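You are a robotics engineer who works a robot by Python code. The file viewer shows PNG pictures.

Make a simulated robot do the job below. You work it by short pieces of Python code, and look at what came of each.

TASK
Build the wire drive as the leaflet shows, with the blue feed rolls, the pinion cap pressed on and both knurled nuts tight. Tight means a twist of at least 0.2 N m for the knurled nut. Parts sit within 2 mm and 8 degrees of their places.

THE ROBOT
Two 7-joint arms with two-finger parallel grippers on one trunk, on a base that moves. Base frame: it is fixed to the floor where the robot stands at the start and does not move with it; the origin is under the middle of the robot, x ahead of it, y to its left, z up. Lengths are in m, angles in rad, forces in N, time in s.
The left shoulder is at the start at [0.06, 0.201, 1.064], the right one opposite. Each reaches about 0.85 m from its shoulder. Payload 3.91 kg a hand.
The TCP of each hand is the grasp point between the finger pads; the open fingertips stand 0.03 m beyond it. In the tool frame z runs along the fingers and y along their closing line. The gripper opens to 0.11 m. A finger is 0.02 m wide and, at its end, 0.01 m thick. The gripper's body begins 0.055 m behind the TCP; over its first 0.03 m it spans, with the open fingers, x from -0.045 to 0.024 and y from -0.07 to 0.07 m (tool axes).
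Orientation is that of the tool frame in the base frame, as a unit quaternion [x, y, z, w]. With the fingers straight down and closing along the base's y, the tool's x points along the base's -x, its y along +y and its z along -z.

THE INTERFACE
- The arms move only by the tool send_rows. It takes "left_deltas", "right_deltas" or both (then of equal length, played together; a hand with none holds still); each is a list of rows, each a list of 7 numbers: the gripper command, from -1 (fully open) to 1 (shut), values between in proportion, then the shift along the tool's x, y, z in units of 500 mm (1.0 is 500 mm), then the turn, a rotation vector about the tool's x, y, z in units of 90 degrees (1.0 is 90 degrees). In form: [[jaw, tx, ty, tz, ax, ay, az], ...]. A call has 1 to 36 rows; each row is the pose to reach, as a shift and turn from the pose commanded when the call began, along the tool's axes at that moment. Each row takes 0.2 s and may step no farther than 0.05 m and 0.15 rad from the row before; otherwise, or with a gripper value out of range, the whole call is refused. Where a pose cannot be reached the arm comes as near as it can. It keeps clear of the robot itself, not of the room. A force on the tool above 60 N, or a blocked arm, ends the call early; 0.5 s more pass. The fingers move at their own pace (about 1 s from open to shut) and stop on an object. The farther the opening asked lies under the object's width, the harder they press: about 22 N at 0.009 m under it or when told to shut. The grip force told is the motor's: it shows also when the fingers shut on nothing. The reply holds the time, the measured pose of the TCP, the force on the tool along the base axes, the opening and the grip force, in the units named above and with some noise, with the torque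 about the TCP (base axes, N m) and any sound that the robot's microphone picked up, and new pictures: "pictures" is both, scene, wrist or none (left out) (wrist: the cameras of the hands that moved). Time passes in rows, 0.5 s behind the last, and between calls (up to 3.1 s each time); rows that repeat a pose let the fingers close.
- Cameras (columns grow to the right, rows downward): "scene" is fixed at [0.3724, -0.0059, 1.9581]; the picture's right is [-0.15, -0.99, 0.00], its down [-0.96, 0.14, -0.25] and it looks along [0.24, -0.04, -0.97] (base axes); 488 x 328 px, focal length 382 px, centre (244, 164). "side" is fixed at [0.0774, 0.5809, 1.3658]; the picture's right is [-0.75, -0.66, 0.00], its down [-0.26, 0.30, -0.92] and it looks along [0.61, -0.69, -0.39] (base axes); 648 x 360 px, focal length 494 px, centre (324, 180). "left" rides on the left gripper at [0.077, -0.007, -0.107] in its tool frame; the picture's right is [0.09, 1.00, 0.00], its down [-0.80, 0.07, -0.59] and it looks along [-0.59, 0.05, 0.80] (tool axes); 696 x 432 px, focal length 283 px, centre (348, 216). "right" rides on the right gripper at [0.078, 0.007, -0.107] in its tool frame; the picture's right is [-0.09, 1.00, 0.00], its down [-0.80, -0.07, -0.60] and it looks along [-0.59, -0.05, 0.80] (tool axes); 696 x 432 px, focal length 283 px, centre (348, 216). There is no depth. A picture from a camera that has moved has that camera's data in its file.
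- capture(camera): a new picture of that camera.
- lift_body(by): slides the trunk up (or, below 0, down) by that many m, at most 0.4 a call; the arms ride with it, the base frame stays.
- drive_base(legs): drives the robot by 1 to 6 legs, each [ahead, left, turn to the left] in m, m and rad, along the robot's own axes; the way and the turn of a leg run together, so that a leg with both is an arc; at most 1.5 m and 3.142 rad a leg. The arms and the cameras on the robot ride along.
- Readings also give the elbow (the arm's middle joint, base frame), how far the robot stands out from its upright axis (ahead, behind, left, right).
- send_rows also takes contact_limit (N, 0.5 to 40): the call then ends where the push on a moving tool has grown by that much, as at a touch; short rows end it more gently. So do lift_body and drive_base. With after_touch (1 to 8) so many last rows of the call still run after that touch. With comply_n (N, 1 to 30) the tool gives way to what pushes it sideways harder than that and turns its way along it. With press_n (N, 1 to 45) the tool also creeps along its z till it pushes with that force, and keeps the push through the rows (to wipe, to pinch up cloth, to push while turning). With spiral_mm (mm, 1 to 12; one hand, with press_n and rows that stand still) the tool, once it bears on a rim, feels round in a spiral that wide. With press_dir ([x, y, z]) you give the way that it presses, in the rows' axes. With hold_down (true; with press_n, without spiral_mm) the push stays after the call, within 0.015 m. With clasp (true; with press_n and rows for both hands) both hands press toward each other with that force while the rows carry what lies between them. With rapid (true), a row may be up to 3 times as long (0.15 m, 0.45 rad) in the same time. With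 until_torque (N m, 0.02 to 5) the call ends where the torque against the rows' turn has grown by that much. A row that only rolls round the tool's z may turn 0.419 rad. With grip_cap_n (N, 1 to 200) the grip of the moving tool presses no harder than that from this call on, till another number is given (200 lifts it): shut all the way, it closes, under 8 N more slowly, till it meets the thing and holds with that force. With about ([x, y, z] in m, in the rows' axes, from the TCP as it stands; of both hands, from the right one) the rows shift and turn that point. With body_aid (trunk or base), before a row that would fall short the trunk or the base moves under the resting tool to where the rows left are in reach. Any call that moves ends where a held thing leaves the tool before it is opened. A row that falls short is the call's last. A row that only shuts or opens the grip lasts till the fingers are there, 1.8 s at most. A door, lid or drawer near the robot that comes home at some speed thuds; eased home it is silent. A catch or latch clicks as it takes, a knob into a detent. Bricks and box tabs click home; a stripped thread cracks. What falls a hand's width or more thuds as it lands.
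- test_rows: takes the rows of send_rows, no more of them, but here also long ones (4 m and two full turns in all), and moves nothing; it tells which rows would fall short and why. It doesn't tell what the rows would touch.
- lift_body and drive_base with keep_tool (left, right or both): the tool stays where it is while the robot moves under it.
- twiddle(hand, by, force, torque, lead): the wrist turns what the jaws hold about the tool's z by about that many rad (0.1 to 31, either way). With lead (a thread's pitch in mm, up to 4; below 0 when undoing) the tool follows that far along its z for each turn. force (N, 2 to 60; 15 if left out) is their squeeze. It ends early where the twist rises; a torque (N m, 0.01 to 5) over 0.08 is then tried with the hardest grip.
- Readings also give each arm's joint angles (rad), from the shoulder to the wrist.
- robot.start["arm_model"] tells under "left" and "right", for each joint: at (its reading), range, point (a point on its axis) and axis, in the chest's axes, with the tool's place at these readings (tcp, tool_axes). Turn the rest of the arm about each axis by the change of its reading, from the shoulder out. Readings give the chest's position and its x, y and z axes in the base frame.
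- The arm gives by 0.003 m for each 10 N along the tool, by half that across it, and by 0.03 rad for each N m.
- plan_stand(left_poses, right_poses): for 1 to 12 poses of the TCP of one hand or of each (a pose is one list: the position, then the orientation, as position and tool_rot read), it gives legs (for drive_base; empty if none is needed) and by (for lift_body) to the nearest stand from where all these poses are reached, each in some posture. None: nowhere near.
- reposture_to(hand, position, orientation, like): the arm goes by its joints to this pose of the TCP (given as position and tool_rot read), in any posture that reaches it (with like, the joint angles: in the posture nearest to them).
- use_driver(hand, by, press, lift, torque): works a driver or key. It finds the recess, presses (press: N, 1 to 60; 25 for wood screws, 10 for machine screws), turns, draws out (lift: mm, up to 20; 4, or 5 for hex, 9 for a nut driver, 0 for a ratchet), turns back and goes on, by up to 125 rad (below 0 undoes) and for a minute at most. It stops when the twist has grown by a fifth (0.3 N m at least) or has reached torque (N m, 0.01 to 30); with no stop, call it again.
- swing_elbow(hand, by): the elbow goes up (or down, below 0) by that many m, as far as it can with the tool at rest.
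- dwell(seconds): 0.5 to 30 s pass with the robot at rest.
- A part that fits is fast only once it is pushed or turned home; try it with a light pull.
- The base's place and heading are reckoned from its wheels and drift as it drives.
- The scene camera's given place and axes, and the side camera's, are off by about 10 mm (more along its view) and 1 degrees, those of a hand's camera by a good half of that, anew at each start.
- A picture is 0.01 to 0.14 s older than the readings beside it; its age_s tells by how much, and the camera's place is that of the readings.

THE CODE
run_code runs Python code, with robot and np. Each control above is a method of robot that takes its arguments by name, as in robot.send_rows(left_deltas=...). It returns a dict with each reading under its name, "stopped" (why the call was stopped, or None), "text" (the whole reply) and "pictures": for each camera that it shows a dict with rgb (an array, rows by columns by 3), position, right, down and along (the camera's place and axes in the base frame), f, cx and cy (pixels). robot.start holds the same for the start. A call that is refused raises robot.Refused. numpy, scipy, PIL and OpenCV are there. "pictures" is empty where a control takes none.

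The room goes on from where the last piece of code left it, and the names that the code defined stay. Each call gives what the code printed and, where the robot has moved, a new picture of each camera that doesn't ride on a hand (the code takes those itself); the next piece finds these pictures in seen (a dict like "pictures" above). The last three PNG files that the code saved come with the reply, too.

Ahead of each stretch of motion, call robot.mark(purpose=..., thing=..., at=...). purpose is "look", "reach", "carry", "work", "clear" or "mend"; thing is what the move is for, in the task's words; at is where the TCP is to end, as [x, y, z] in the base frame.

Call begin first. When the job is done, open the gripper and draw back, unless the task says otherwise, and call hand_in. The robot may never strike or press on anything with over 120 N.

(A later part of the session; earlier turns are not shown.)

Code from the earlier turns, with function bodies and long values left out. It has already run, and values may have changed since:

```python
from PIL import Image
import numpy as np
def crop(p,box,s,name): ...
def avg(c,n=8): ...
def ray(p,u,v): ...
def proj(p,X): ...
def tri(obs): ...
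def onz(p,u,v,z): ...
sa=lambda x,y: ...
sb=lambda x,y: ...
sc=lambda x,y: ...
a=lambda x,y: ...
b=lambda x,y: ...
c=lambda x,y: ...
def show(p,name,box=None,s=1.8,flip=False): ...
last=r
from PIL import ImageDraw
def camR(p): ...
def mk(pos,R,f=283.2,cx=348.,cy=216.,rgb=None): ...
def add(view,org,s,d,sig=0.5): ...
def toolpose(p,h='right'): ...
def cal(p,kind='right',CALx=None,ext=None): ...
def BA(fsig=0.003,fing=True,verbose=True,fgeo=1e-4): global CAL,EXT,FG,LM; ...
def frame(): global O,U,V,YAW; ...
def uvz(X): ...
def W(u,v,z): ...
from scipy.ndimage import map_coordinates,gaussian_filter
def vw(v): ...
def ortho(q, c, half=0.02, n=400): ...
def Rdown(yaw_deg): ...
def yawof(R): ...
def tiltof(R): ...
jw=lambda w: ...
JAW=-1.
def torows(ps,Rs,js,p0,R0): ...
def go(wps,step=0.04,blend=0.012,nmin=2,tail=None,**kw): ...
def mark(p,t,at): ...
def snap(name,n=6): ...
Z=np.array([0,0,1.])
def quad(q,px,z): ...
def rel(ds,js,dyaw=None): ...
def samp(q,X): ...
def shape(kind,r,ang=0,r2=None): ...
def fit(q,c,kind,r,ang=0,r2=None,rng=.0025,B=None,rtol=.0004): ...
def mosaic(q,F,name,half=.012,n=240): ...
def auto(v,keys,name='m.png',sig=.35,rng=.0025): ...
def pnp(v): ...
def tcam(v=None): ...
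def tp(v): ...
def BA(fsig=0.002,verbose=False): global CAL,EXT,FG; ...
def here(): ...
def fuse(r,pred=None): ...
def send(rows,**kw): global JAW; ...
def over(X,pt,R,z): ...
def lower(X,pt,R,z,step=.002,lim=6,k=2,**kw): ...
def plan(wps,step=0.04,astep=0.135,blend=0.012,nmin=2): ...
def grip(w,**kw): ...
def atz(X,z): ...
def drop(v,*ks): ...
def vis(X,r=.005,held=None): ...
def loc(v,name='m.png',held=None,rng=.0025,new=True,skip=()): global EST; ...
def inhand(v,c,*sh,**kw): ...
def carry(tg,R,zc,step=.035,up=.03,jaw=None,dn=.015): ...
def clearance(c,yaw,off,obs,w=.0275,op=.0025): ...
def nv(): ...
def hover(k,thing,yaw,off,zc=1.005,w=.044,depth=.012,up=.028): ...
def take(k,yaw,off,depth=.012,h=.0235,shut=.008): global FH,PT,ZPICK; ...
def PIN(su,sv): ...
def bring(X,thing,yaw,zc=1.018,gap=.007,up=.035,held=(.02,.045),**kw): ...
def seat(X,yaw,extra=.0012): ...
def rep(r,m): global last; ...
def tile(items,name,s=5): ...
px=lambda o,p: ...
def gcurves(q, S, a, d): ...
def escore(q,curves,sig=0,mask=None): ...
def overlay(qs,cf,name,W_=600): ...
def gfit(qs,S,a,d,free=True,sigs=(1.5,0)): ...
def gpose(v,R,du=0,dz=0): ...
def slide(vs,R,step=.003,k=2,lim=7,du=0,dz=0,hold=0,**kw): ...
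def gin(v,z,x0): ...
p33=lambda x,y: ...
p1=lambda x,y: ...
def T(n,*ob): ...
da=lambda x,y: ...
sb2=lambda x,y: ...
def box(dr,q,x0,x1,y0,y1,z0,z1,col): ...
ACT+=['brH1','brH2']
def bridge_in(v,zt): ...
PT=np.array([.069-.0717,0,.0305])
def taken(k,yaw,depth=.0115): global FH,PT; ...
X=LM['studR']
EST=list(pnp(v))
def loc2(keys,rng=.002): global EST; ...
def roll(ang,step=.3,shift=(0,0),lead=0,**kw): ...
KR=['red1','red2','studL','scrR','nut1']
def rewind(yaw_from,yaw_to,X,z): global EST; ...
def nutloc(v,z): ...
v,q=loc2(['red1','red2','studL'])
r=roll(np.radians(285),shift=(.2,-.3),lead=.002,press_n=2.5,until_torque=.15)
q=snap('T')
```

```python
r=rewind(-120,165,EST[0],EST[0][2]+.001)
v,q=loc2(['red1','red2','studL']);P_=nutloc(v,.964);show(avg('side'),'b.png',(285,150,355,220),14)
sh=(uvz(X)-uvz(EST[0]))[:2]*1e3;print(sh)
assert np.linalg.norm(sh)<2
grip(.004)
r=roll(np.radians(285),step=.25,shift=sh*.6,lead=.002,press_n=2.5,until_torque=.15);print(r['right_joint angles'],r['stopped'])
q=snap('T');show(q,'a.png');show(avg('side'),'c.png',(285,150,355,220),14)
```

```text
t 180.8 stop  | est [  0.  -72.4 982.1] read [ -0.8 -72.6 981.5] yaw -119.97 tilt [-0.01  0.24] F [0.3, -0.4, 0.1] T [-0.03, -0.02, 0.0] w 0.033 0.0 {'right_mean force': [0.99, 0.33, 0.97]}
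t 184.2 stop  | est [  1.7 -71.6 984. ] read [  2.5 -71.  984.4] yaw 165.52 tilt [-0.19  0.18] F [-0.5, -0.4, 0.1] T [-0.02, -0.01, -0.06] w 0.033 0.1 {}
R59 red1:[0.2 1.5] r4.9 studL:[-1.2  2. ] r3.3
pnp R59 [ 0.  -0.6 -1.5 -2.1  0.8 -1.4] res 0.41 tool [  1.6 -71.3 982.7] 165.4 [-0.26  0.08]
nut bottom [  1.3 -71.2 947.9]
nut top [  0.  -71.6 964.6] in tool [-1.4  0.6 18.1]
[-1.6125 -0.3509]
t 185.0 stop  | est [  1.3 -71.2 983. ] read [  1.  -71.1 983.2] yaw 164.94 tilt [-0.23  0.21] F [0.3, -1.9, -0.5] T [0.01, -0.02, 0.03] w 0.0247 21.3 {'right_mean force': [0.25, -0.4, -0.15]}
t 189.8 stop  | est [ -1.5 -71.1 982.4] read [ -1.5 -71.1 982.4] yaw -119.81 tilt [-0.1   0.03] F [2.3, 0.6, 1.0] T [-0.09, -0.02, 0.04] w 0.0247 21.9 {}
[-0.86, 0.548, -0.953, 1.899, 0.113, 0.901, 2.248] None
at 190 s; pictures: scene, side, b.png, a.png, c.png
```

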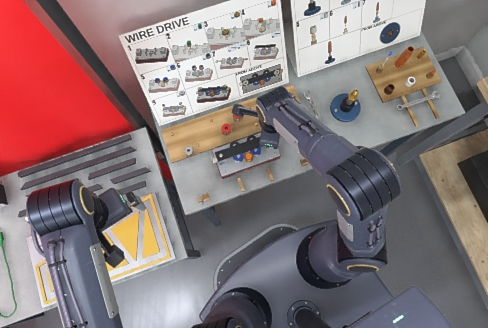

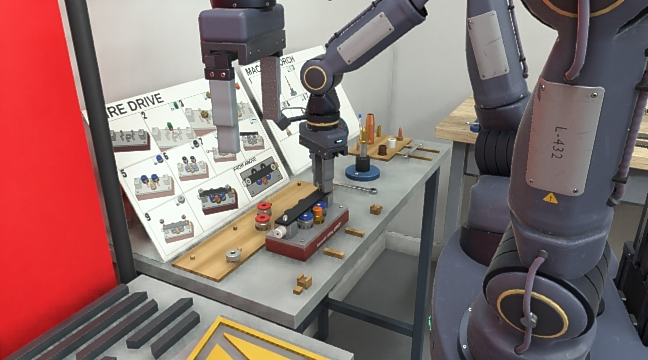

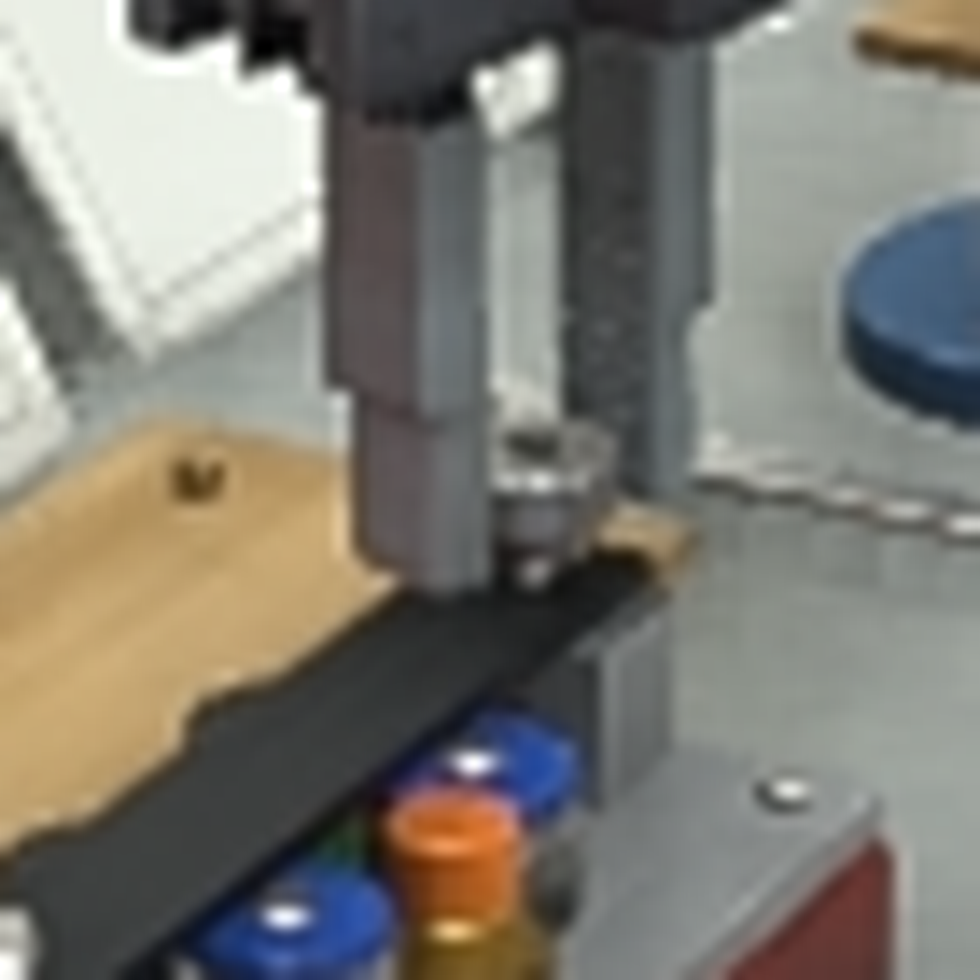

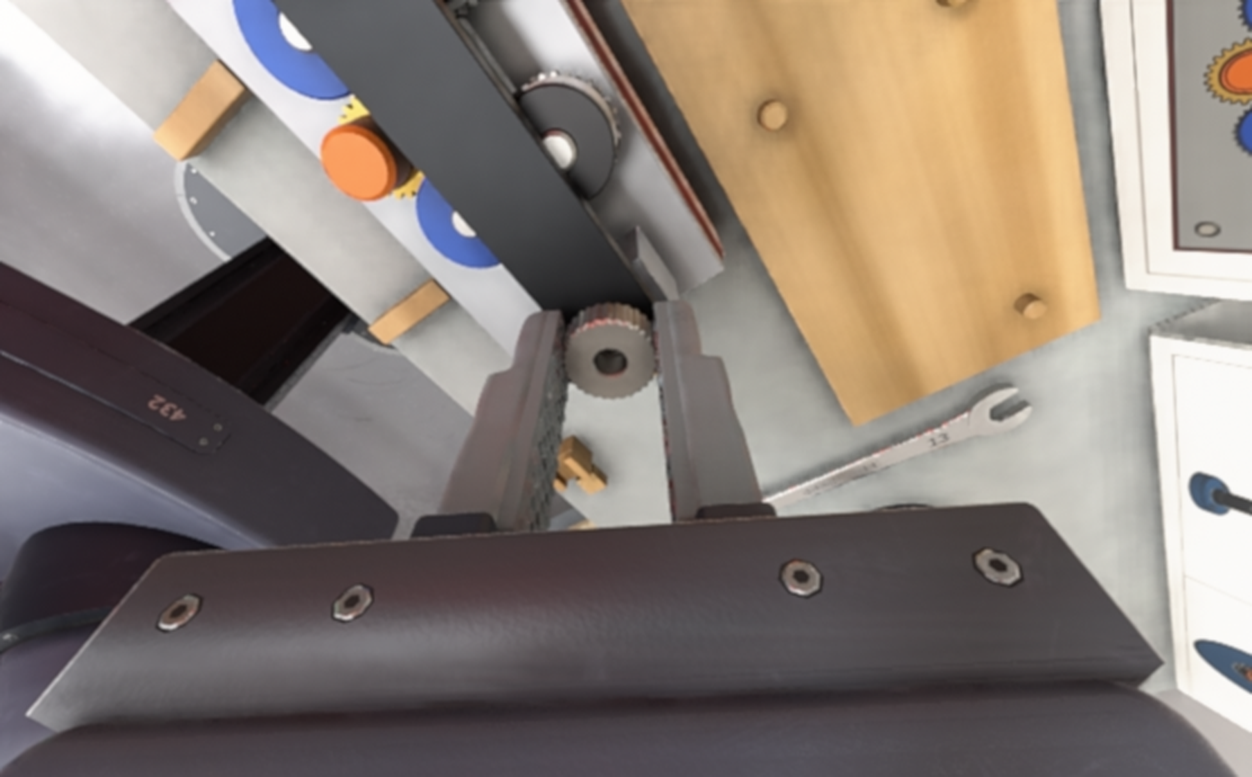

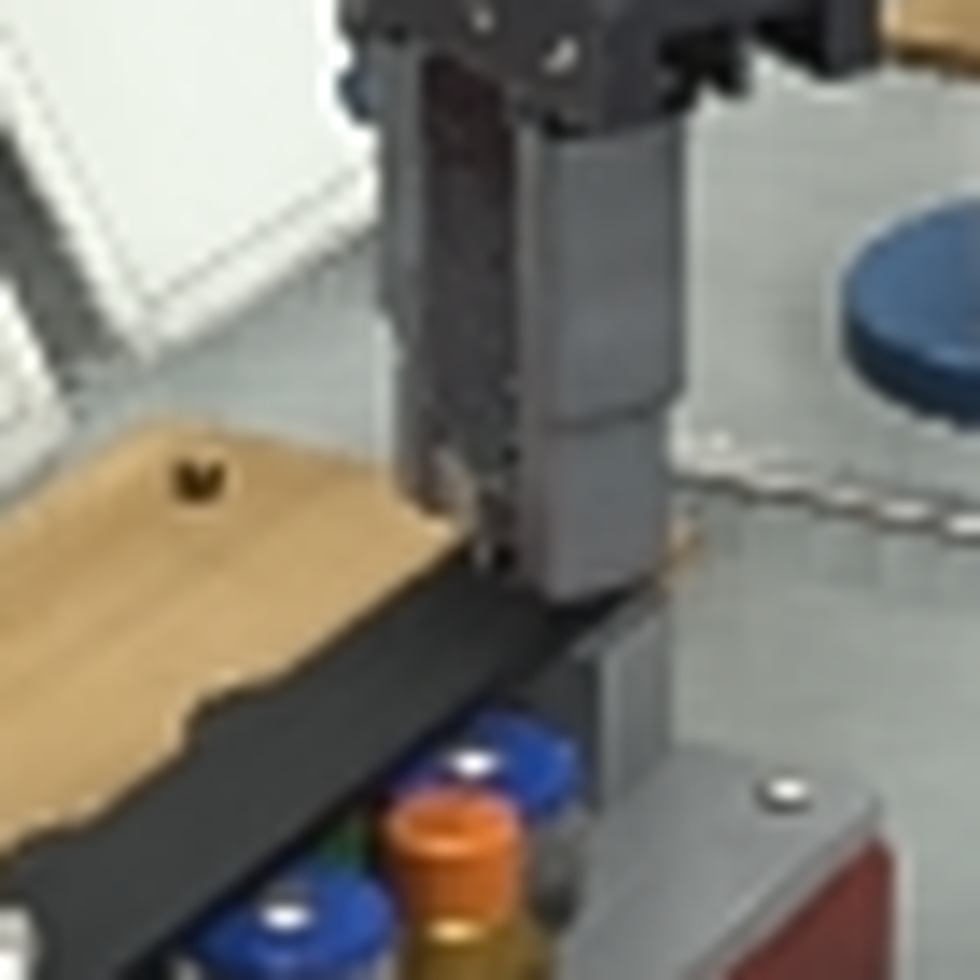

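```python
def stroke(y0,y1,keys,ztop,step=.25,dz=0):
    r=rewind(y1,y0,.5*EST[0]+.5*X,EST[0][2]+dz)
    v,q=loc2(keys);P_=nutloc(v,ztop);u_,v_=proj(vw('D0'),P_);bx=(int(u_)-38,int(v_)-32,int(u_)+32,int(v_)+38);show(avg('side'),'b.png',bx,14)
    sh=(uvz(X)-uvz(EST[0]))[:2]*1e3;print(sh)
    assert np.linalg.norm(sh)<2.5
    grip(.004)
    r=roll(np.radians(y0-y1),step=step,shift=sh*.5,lead=.002,press_n=2.5,until_torque=.15);print(r['right_joint angles'],r['stopped'])
    q=snap('T');show(q,'a.png');return r
r=stroke(165,-120,['red1','red2','studL'],.963,step=.2)
```

```text
t 190.5 stop  | est [ -1.3 -71.5 981.5] read [ -1.  -71.8 980.6] yaw -119.88 tilt [-0.22  0.03] F [0.8, 0.0, 0.2] T [0.01, 0.0, 0.01] w 0.0334 0.0 {'right_mean force': [0.82, -0.17, 0.88]}
t 193.9 stop  | est [  0.3 -71.3 982.5] read [  1.4 -71.2 982.6] yaw 165.17 tilt [-0.09 -0.24] F [-0.5, 0.4, 0.1] T [0.0, -0.01, -0.01] w 0.0334 0.1 {}
R60 red1:[-0.4  1.4] r4.9 studL:[-1.7  1.1] r3.3
pnp R60 [ 0.4 -0.6 -1.5 -2.4  1.1 -2.9] res 0.69 tool [  0.8 -70.9 981.6] 164.95 [-0.08 -0.3 ]
nut bottom [  0.6 -71.  946.8]
nut top [  0.1 -71.4 963.6] in tool [-0.5  0.5 18. ]
[-0.7936 -0.7587]
t 194.4 stop  | est [  0.7 -70.9 981.6] read [  0.7 -70.9 981.6] yaw 165.24 tilt [-0.15 -0.31] F [-0.1, -0.5, 0.6] T [-0.03, -0.03, 0.02] w 0.025 21.3 {'right_mean force': [0.11, -0.27, 0.13]}
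t 200.2 stop  | est [  0.6 -72.  981.2] read [  0.6 -72.  981.2] yaw -120.01 tilt [-0.15  0.21] F [1.5, -0.5, 2.9] T [0.03, -0.03, -0.01] w 0.025 22.5 {}
[-0.787, 0.506, -0.846, 1.901, 0.033, 0.892, 2.321] None
at 200 s; pictures: scene, side, m.png, b.png, a.png
```

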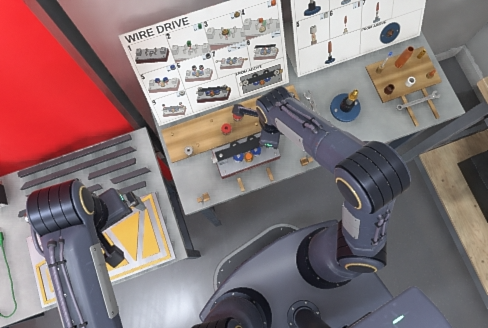

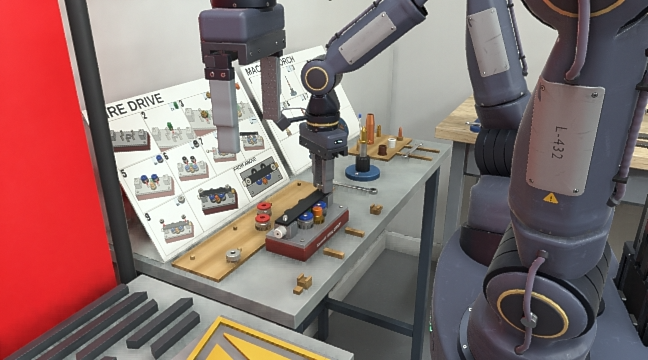

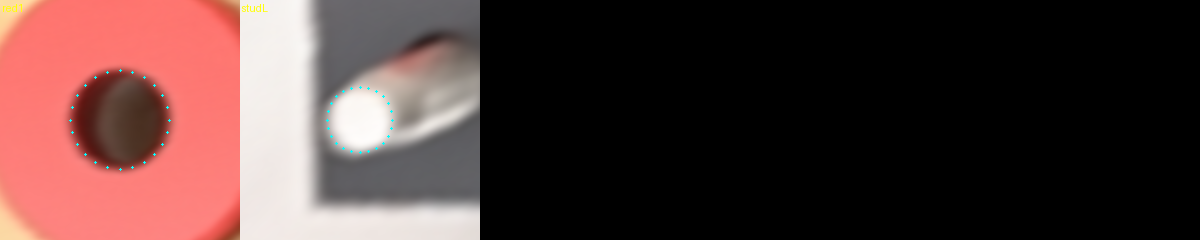

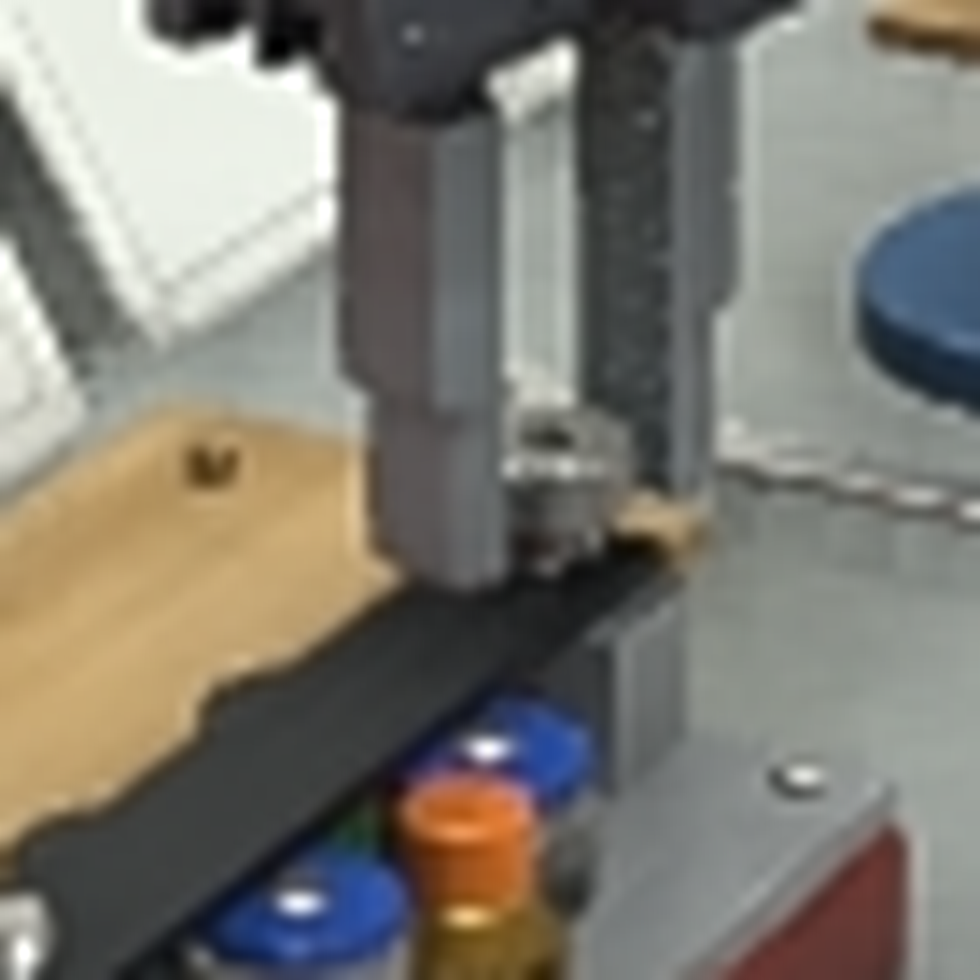

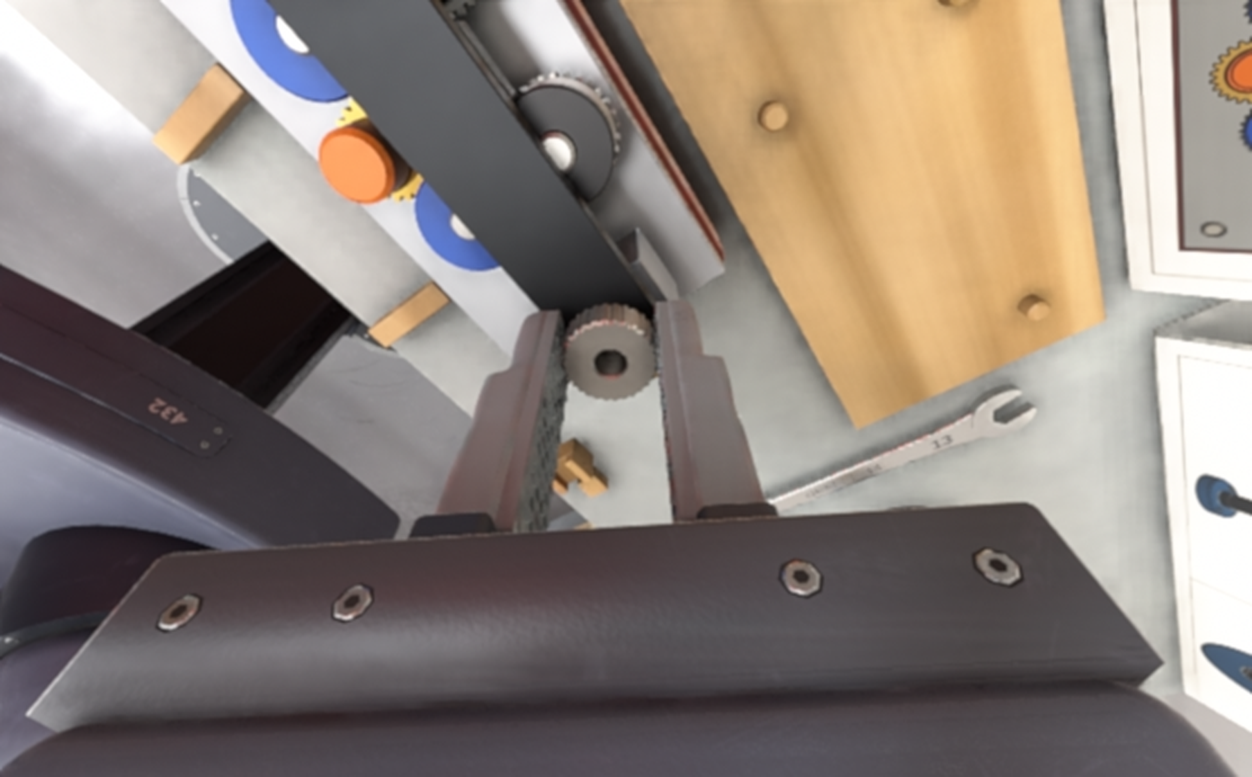

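```python
r=stroke(165,-120,['red1','red2','studL'],.9625,step=.2,dz=.0005)
```

```text
t 200.9 stop  | est [ -0.1 -71.8 980.4] read [ -0.7 -71.7 979.5] yaw -120.03 tilt [-0.21  0.2 ] F [0.2, -0.1, -0.3] T [-0.03, 0.0, 0.02] w 0.0331 0.0 {'right_mean force': [1.08, 0.18, 0.91]}
t 204.3 stop  | est [  0.7 -71.4 981.8] read [  1.1 -71.  982. ] yaw 165.34 tilt [-0.31  0.01] F [-0.7, 0.7, -0.5] T [0.01, 0.05, -0.01] w 0.0331 0.2 {}
R61 red1:[-0.6  2.4] r4.9 studL:[-2.2  2.4] r3.3
pnp R61 [ 1.  -0.8 -1.6 -2.6  0.6 -3.5] res 0.66 tool [  1.3 -71.8 980.6] 165.04 [-0.32 -0.09]
nut bottom [  0.9 -71.7 945.8]
nut top [  0.1 -71.4 962.5] in tool [-1.1 -0.2 18. ]
[-1.2882  0.0863]
t 205.2 stop  | est [  0.5 -71.8 980. ] read [ -0.2 -71.9 979.5] yaw 165.41 tilt [-0.27  0.04] F [0.4, 0.3, 0.4] T [0.0, -0.01, -0.01] w 0.0247 21.6 {'right_mean force': [-0.08, -0.01, 0.08]}
t 211.0 stop  | est [  0.5 -71.9 979.2] read [  0.5 -71.9 979.2] yaw -119.96 tilt [0.03 0.09] F [2.0, 1.1, 2.2] T [-0.01, 0.01, 0.01] w 0.0247 22.2 {}
[-0.744, 0.483, -0.78, 1.906, -0.019, 0.883, 2.367] None
at 211 s; pictures: scene, side, m.png, b.png, a.png
```

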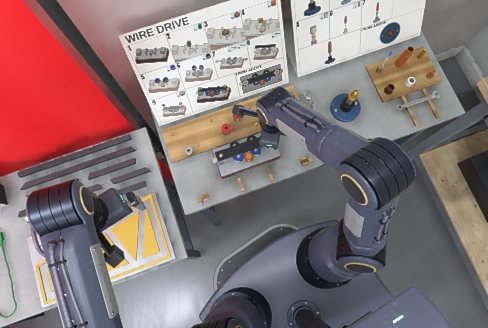

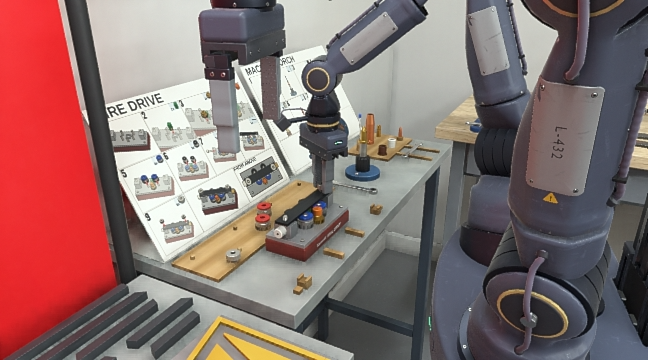

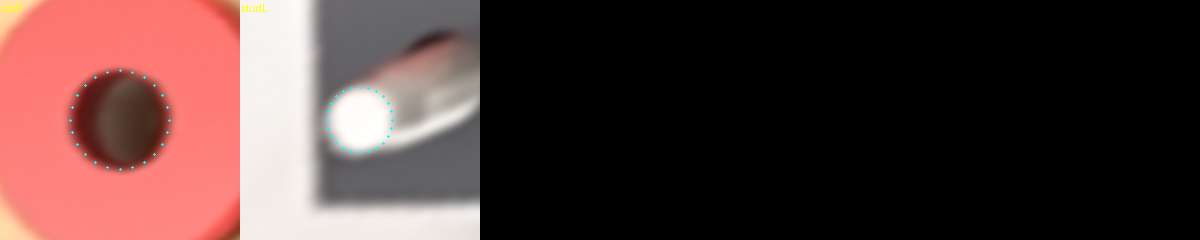

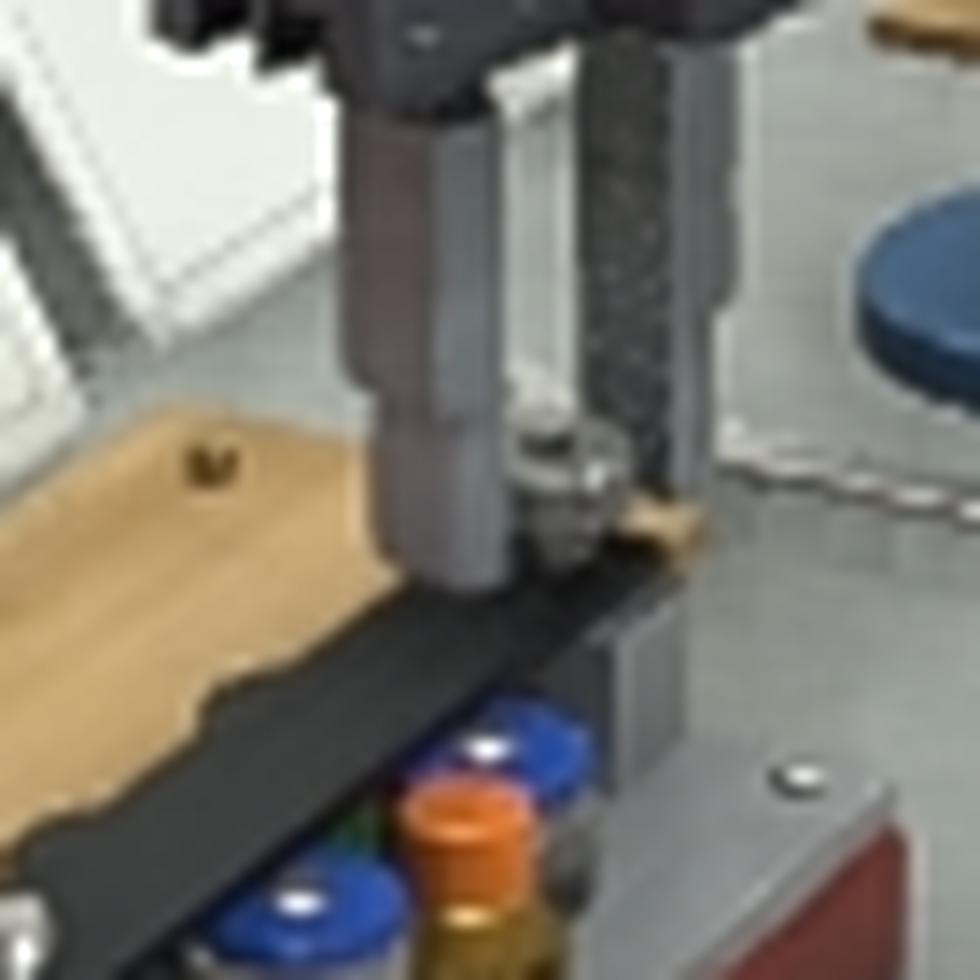

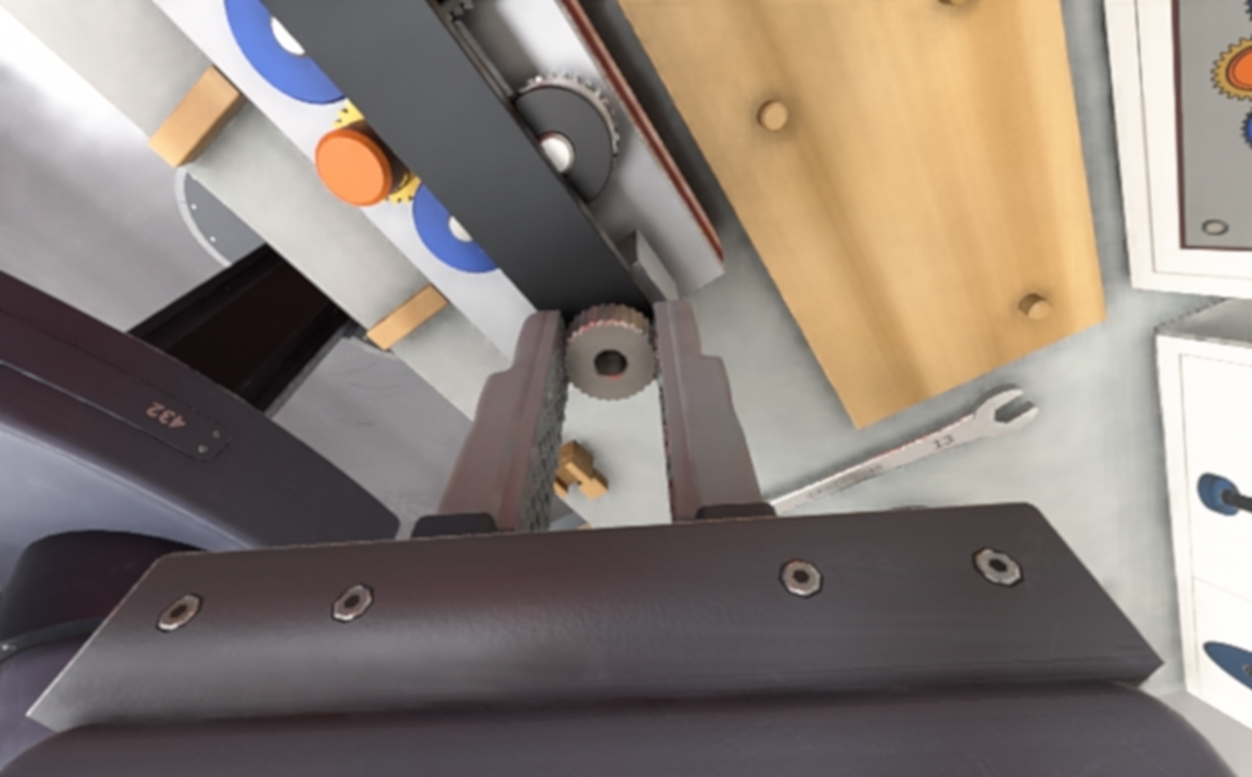

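```python
def side_ortho(q,c,r=.0125,n=500,half=.016):
    d=q['position']-c;d[2]=0;d/=np.linalg.norm(d);e=np.cross(Z,d);t=(np.arange(n)+.5-n/2)/n*2*half;th=np.linspace(-1.2,1.2,300)
    Xs=c+r*(np.cos(th)[None,:,None]*d+np.sin(th)[None,:,None]*e)-(t[:,None,None]+.008)*Z;uv=proj(q,Xs)-.5
    im=Image.fromarray(np.stack([map_coordinates(q['rgb'][...,i].astype(float),[uv[...,1],uv[...,0]],order=3) for i in range(3)],-1).clip(0,255).astype(np.uint8));dr=ImageDraw.Draw(im)
    for h in range(0,20,2): y=n/2+(h/1e3-.008)/half*n/2;dr.line([0,y,25,y],fill=(0,255,255));dr.text((28,y-5),str(h),fill=(0,255,255))
    return np.array(im)
Image.fromarray(np.hstack([side_ortho(vw('R37'),LM['nut1']),side_ortho(vw('R42'),LM['nut2']),side_ortho(vw('R35'),LM['nut1']),side_ortho(vw('R61'),atz(X,.9625))])).save('a.png')
show(avg('left'),'b.png',(0,50,90,120),12)
```

```text
at 211 s; pictures: a.png, b.png
```

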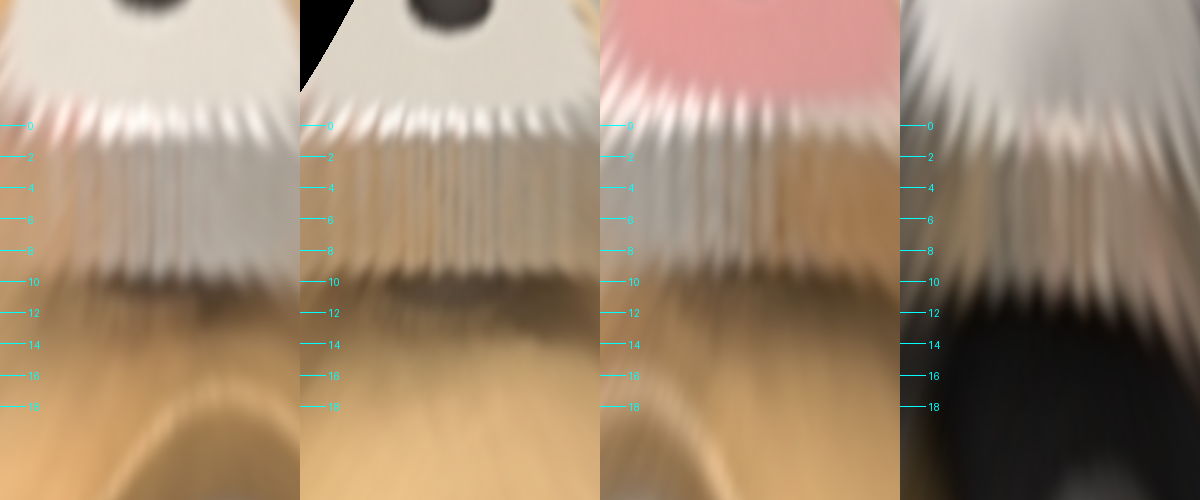

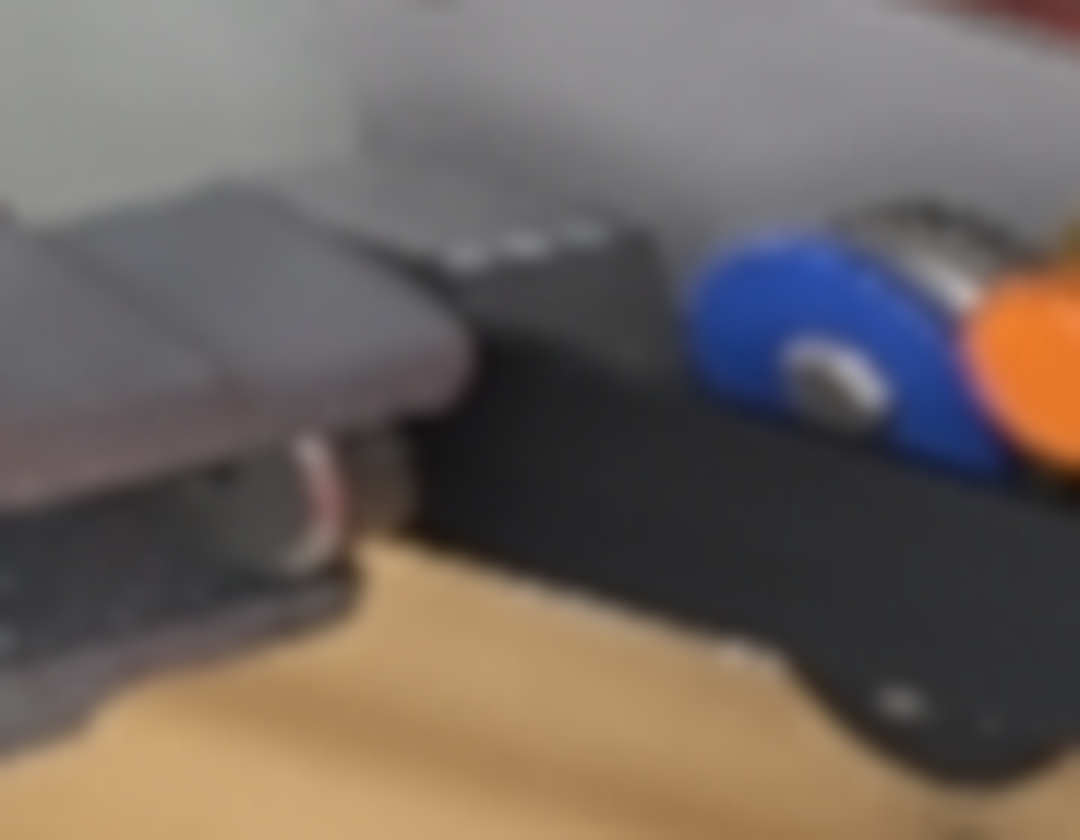

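```python
r=stroke(165,-120,['red1','red2','studL'],.9613,step=.2,dz=.002)
```

```text
t 211.7 stop  | est [  0.3 -71.9 979.2] read [  0.2 -71.9 979.2] yaw -119.97 tilt [0.   0.07] F [0.0, -0.2, -0.7] T [0.0, 0.01, -0.01] w 0.0336 0.1 {'right_mean force': [0.49, 0.13, 0.67]}
t 215.1 stop  | est [  0.3 -71.8 981.2] read [  0.5 -71.8 981.2] yaw 165.19 tilt [-0.3  -0.04] F [-0.8, 0.1, 0.3] T [-0.01, 0.04, 0.04] w 0.0336 0.1 {}
R62 red1:[-0.8  1.4] r4.9 studL:[-2.   1.5] r3.2
pnp R62 [ 1.4 -0.3 -0.3 -0.9  0.3 -3.1] res 0.46 tool [  1.  -71.4 979.8] 164.87 [-0.28 -0.1 ]
nut bottom [  0.7 -71.3 945. ]
nut top [  0.2 -71.1 962.1] in tool [-0.8 -0.2 17.7]
[-1.0327 -0.2963]
t 215.8 stop  | est [  1.  -71.4 980.6] read [  1.  -71.3 981.4] yaw 165.16 tilt [-0.38 -0.1 ] F [0.6, 0.2, 0.5] T [-0.03, -0.03, 0.02] w 0.0249 21.7 {'right_mean force': [0.16, 0.43, 0.32]}
t 218.0 stop stopped in row 7 (right hand): the torque grew by the amount asked; the commanded pose is  | est [  0.8 -71.2 979.6] read [  0.8 -71.2 979.6] yaw 103.91 tilt [ 0.05 -0.04] F [1.9, 1.7, -1.0] T [0.01, 0.0, -0.15] w 0.0245 21.5 {}
[-0.079, 0.374, 0.066, 1.906, -0.457, 0.962, -1.152] stopped in row 7 (right hand): the torque grew by the amount asked; the commanded pose is now the measured one
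at 218 s; pictures: scene, side, m.png, b.png, a.png
```

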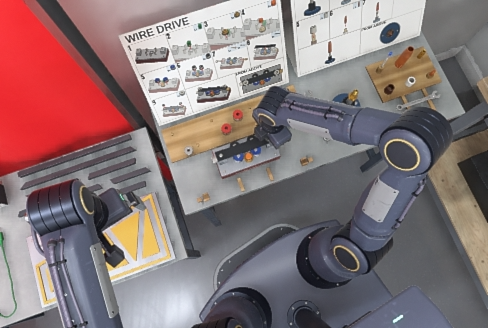

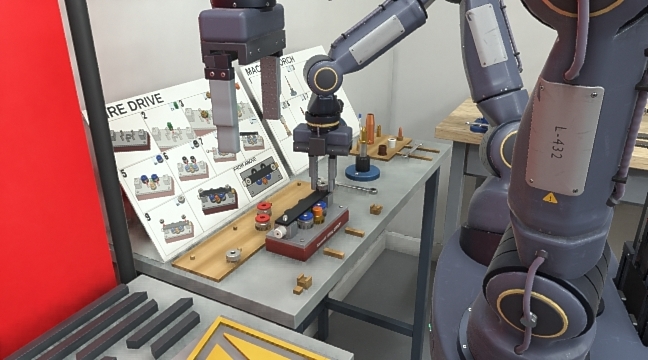

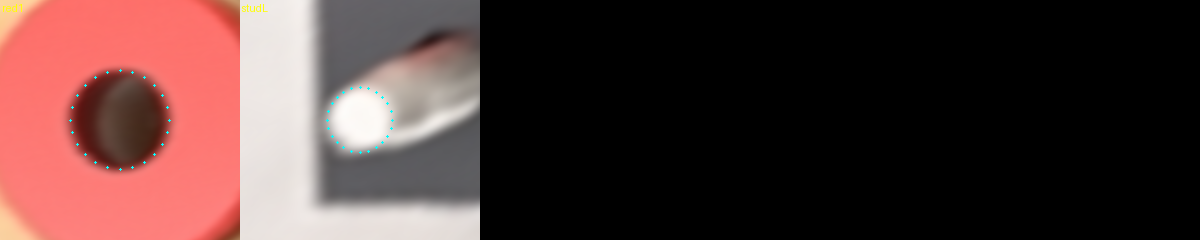

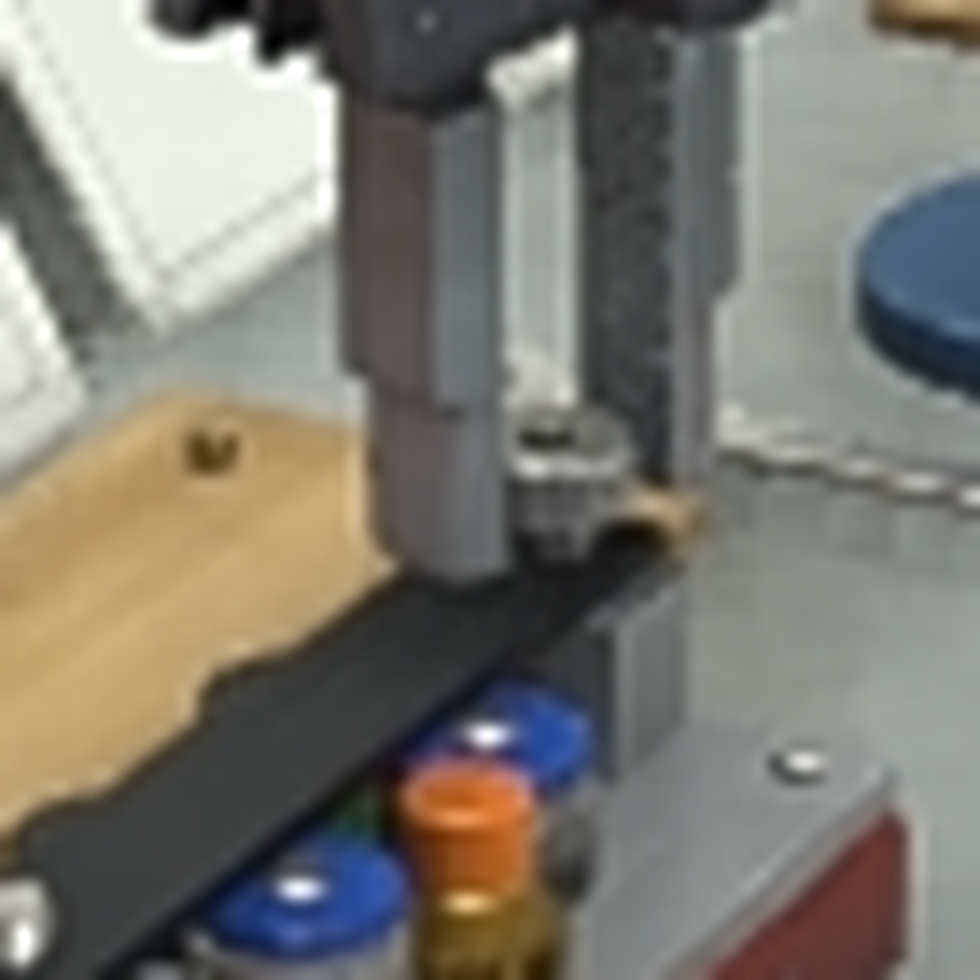

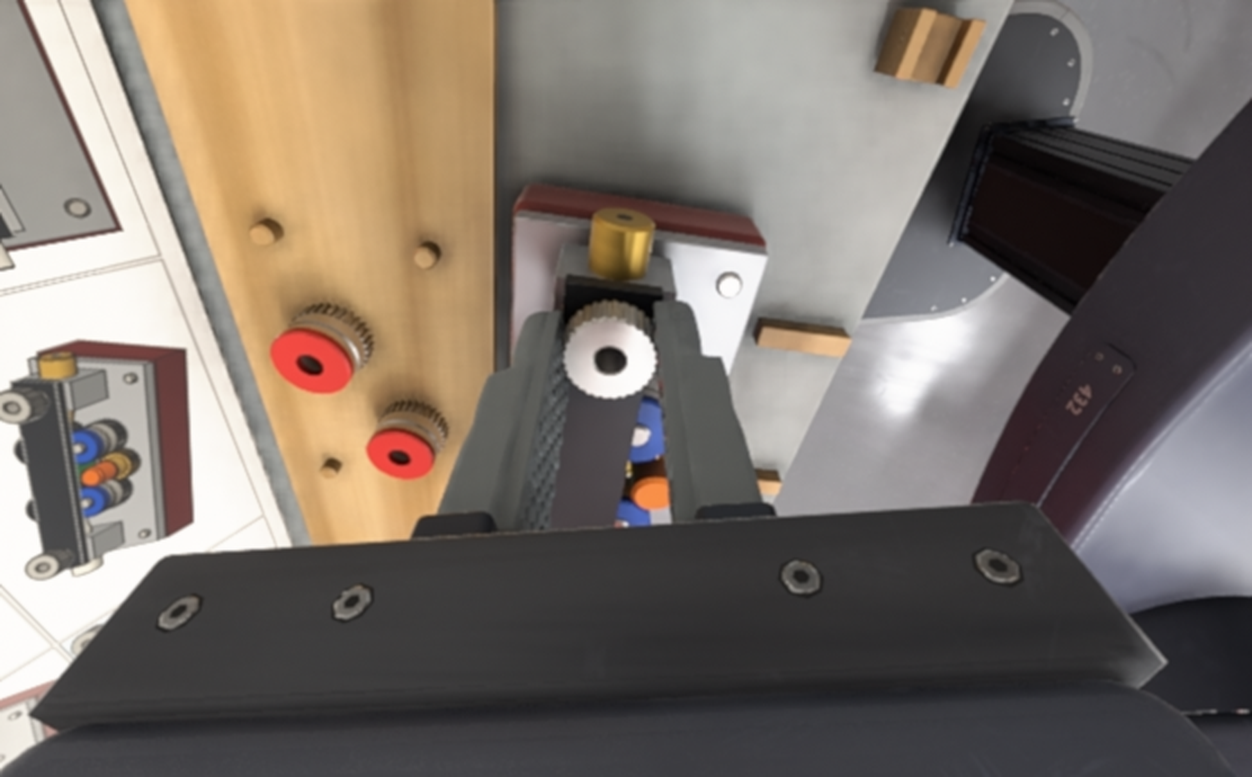

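```python
def nudge(a,n=3):
    return send([[JAW,0,0,0,0,0,a*(i+1)/n/(np.pi/2)] for i in range(n)])
for i in range(4):
    r=nudge(.045)
    if r['right_torque'][2]>=.25 or 'heard' in r: break
q=snap('T');show(q,'a.png',(250,90,450,260),6)
```

```text
t 218.7 stop  | est [  1.  -71.2 979.7] read [  1.2 -71.2 979.8] yaw 102.55 tilt [0.13 0.02] F [2.5, 2.0, 1.6] T [0.02, -0.02, 0.23] w 0.0245 21.6 {}
t 219.5 stop  | est [  0.7 -71.4 979.6] read [  0.5 -71.6 979.5] yaw 99.94 tilt [0.13 0.08] F [2.1, 0.9, -0.1] T [0.04, -0.06, 0.24] w 0.0245 22.1 {}
t 220.4 stop  | est [  0.9 -71.4 979.5] read [  1.1 -71.4 979.3] yaw 97.35 tilt [0.13 0.08] F [2.0, 2.5, 0.4] T [0.02, -0.05, 0.28] w 0.0245 22.1 {}
at 220 s; pictures: scene, side, a.png
```

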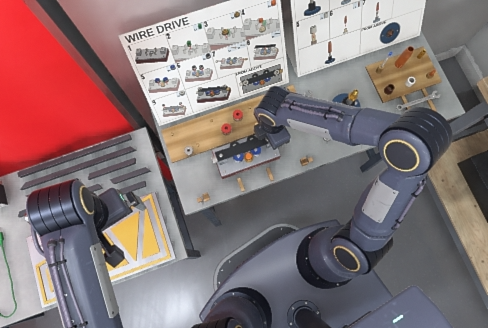

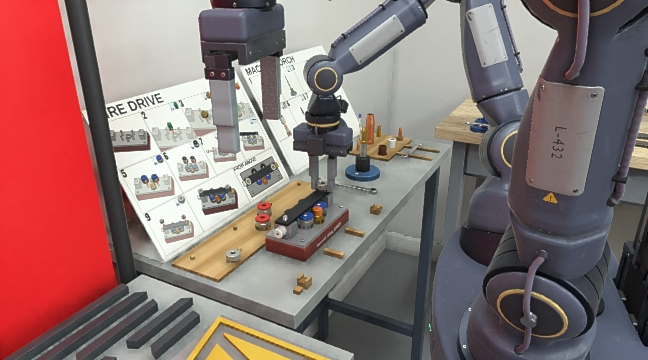

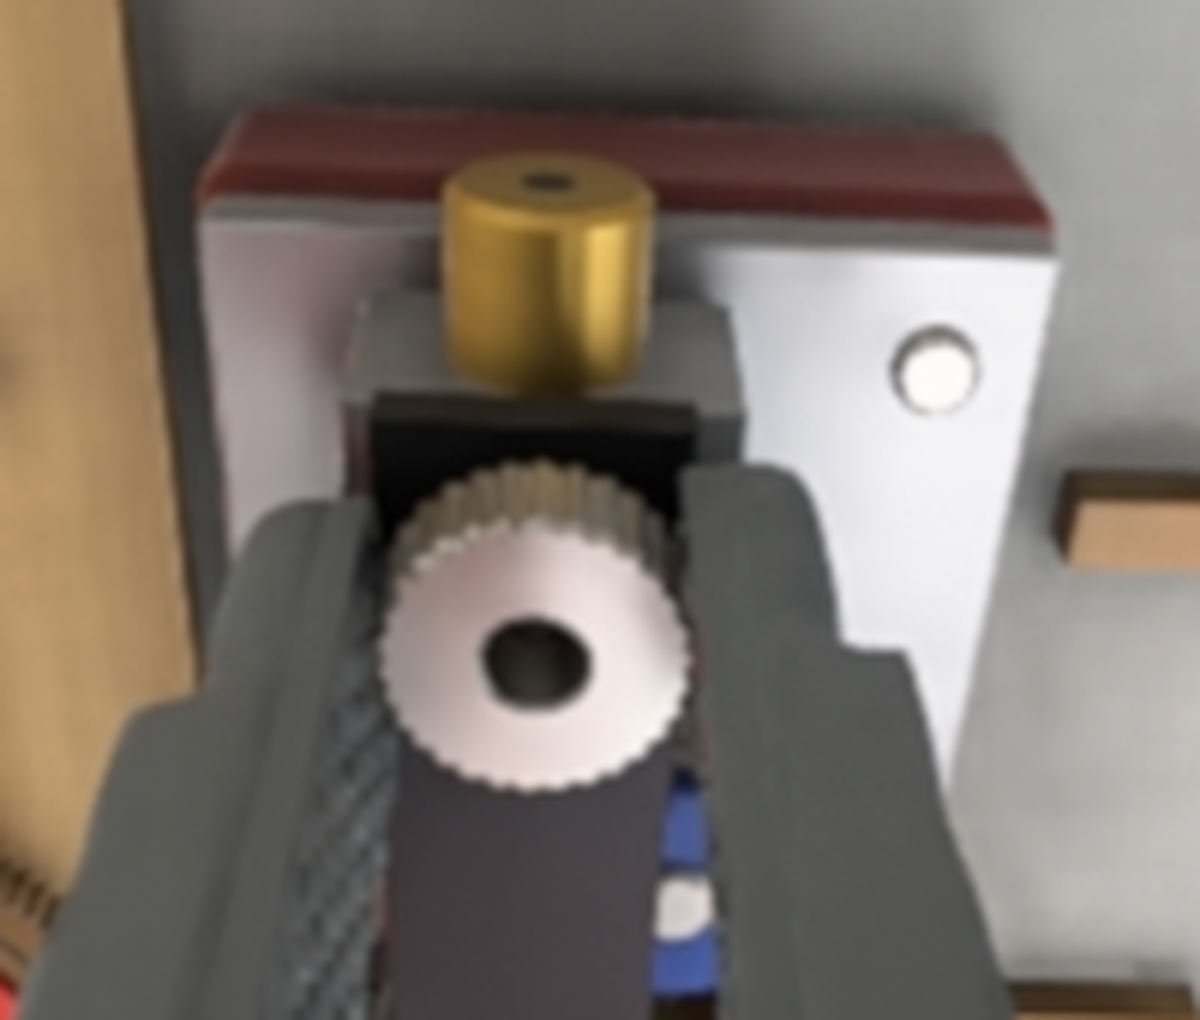

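```python
r=nudge(.045)
```

```text
t 221.2 stop  | est [  0.9 -71.2 979.6] read [  0.9 -71.  979.6] yaw 94.86 tilt [0.02 0.  ] F [1.1, 0.6, -0.6] T [-0.02, -0.04, 0.29] w 0.0247 22.4 {}
at 221 s; pictures: scene, side
```

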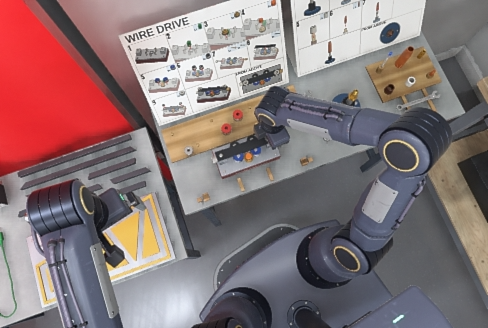

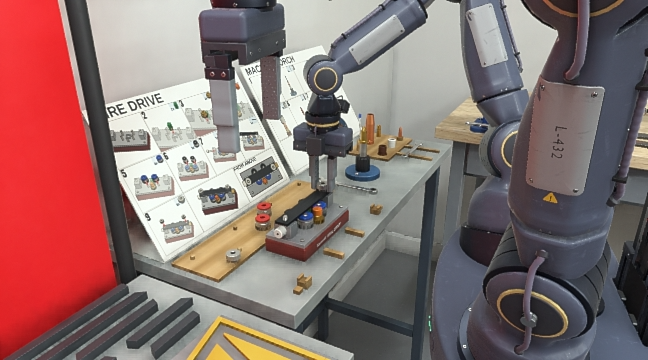

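```python
mark('clear','knurled nut',atz(EST[0],1.01));grip(.04)
ACT.remove('studR')
q=hover('nut1','knurled nut',130,0,up=.025,w=.04,zc=1.012);show(q,'c.png');print(last['right_joint angles'])
assert np.linalg.norm((LM['nut1']-EST[0])[:2])<.003
taken('nut1',130)
Rp=Rdown(188);X=LM['studL'];mark('carry','knurled nut',over(X,PT,Rp,X[2]+PT[2]-.002))
r=carry(over(X,PT,Rp,X[2]+PT[2]+.032),Rp,1.025,up=.04,dn=.002)
v,q=loc2(['studL','red1','red2']);show(q,'a.png');print(last['right_joint angles']);inhand(v,FH['c'],'c',.0043);
```

```text
t 222.0 stop  | est [  0.7 -71.  980.3] read [  0.5 -70.8 981.1] yaw 94.24 tilt [0.02 0.03] F [-0.3, 0.0, -0.2] T [-0.02, -0.03, 0.0] w 0.0396 0.0 {'right_mean force': [0.41, -0.23, -0.26]}
t 225.0 stop  | est [ 59.4 154.3 944.8] read [ 59.5 154.2 944.8] yaw 129.87 tilt [ 0.14 -0.19] F [0.3, 0.4, 0.0] T [-0.03, -0.01, 0.01] w 0.0396 0.0 {}
R63 nut1:[0.9 1.1] r4.2 studL:[0.9 1. ] r3.1
pnp R63 [-0.7 -1.2  0.1 -1.   0.6  0.4] res 0.13 tool [ 58.6 153.3 944.8] 129.88 [ 0.2  -0.28]
[-0.337, 0.951, 0.204, 1.285, -0.534, 1.143, -1.276]
t 226.6 stop  | est [ 59.5 154.9 921.9] read [ 59.6 155.5 922.4] yaw 129.9 tilt [-0.07  0.43] F [-0.4, -0.4, -0.4] T [-0.01, -0.04, 0.0] w 0.0396 0.1 {}
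t 227.4 stop  | est [ 59.3 155.3 922.3] read [ 59.1 155.7 922.8] yaw 129.9 tilt [-0.09  0.41] F [-1.2, -0.6, 0.4] T [0.0, 0.0, 0.0] w 0.0248 22.0 {'right_mean force': [-0.05, 0.05, 0.07]}
in hand [ 1.11 -0.07 19.44] r 4.28 ang 0.5 s 9.3
t 230.6 stop  | est [  -0.7   71.2 1021. ] read [  -0.3   70.9 1021.2] yaw -171.86 tilt [-0.03 -0.11] F [-0.6, -0.2, 0.4] T [-0.01, -0.01, 0.0] w 0.0248 21.9 {}
R65 studL:[-0.4  1.2] r3.1
pnp R65 [ 0.6 -1.3 -0.2 -1.1 -0.7  0.5] res 0.18 tool [  -0.7   70.2 1020.2] -171.93 [ 0.08 -0.18]
nut bottom [  0.4  70.3 985. ]
[-0.129, 0.611, 0.464, 1.627, -0.599, 1.222, -2.217]
in hand [ 1.14 -0.07 19.44] r 4.38 ang 0.2 s 7.8
at 231 s; pictures: scene, side, b.png, m.png, a.png
```

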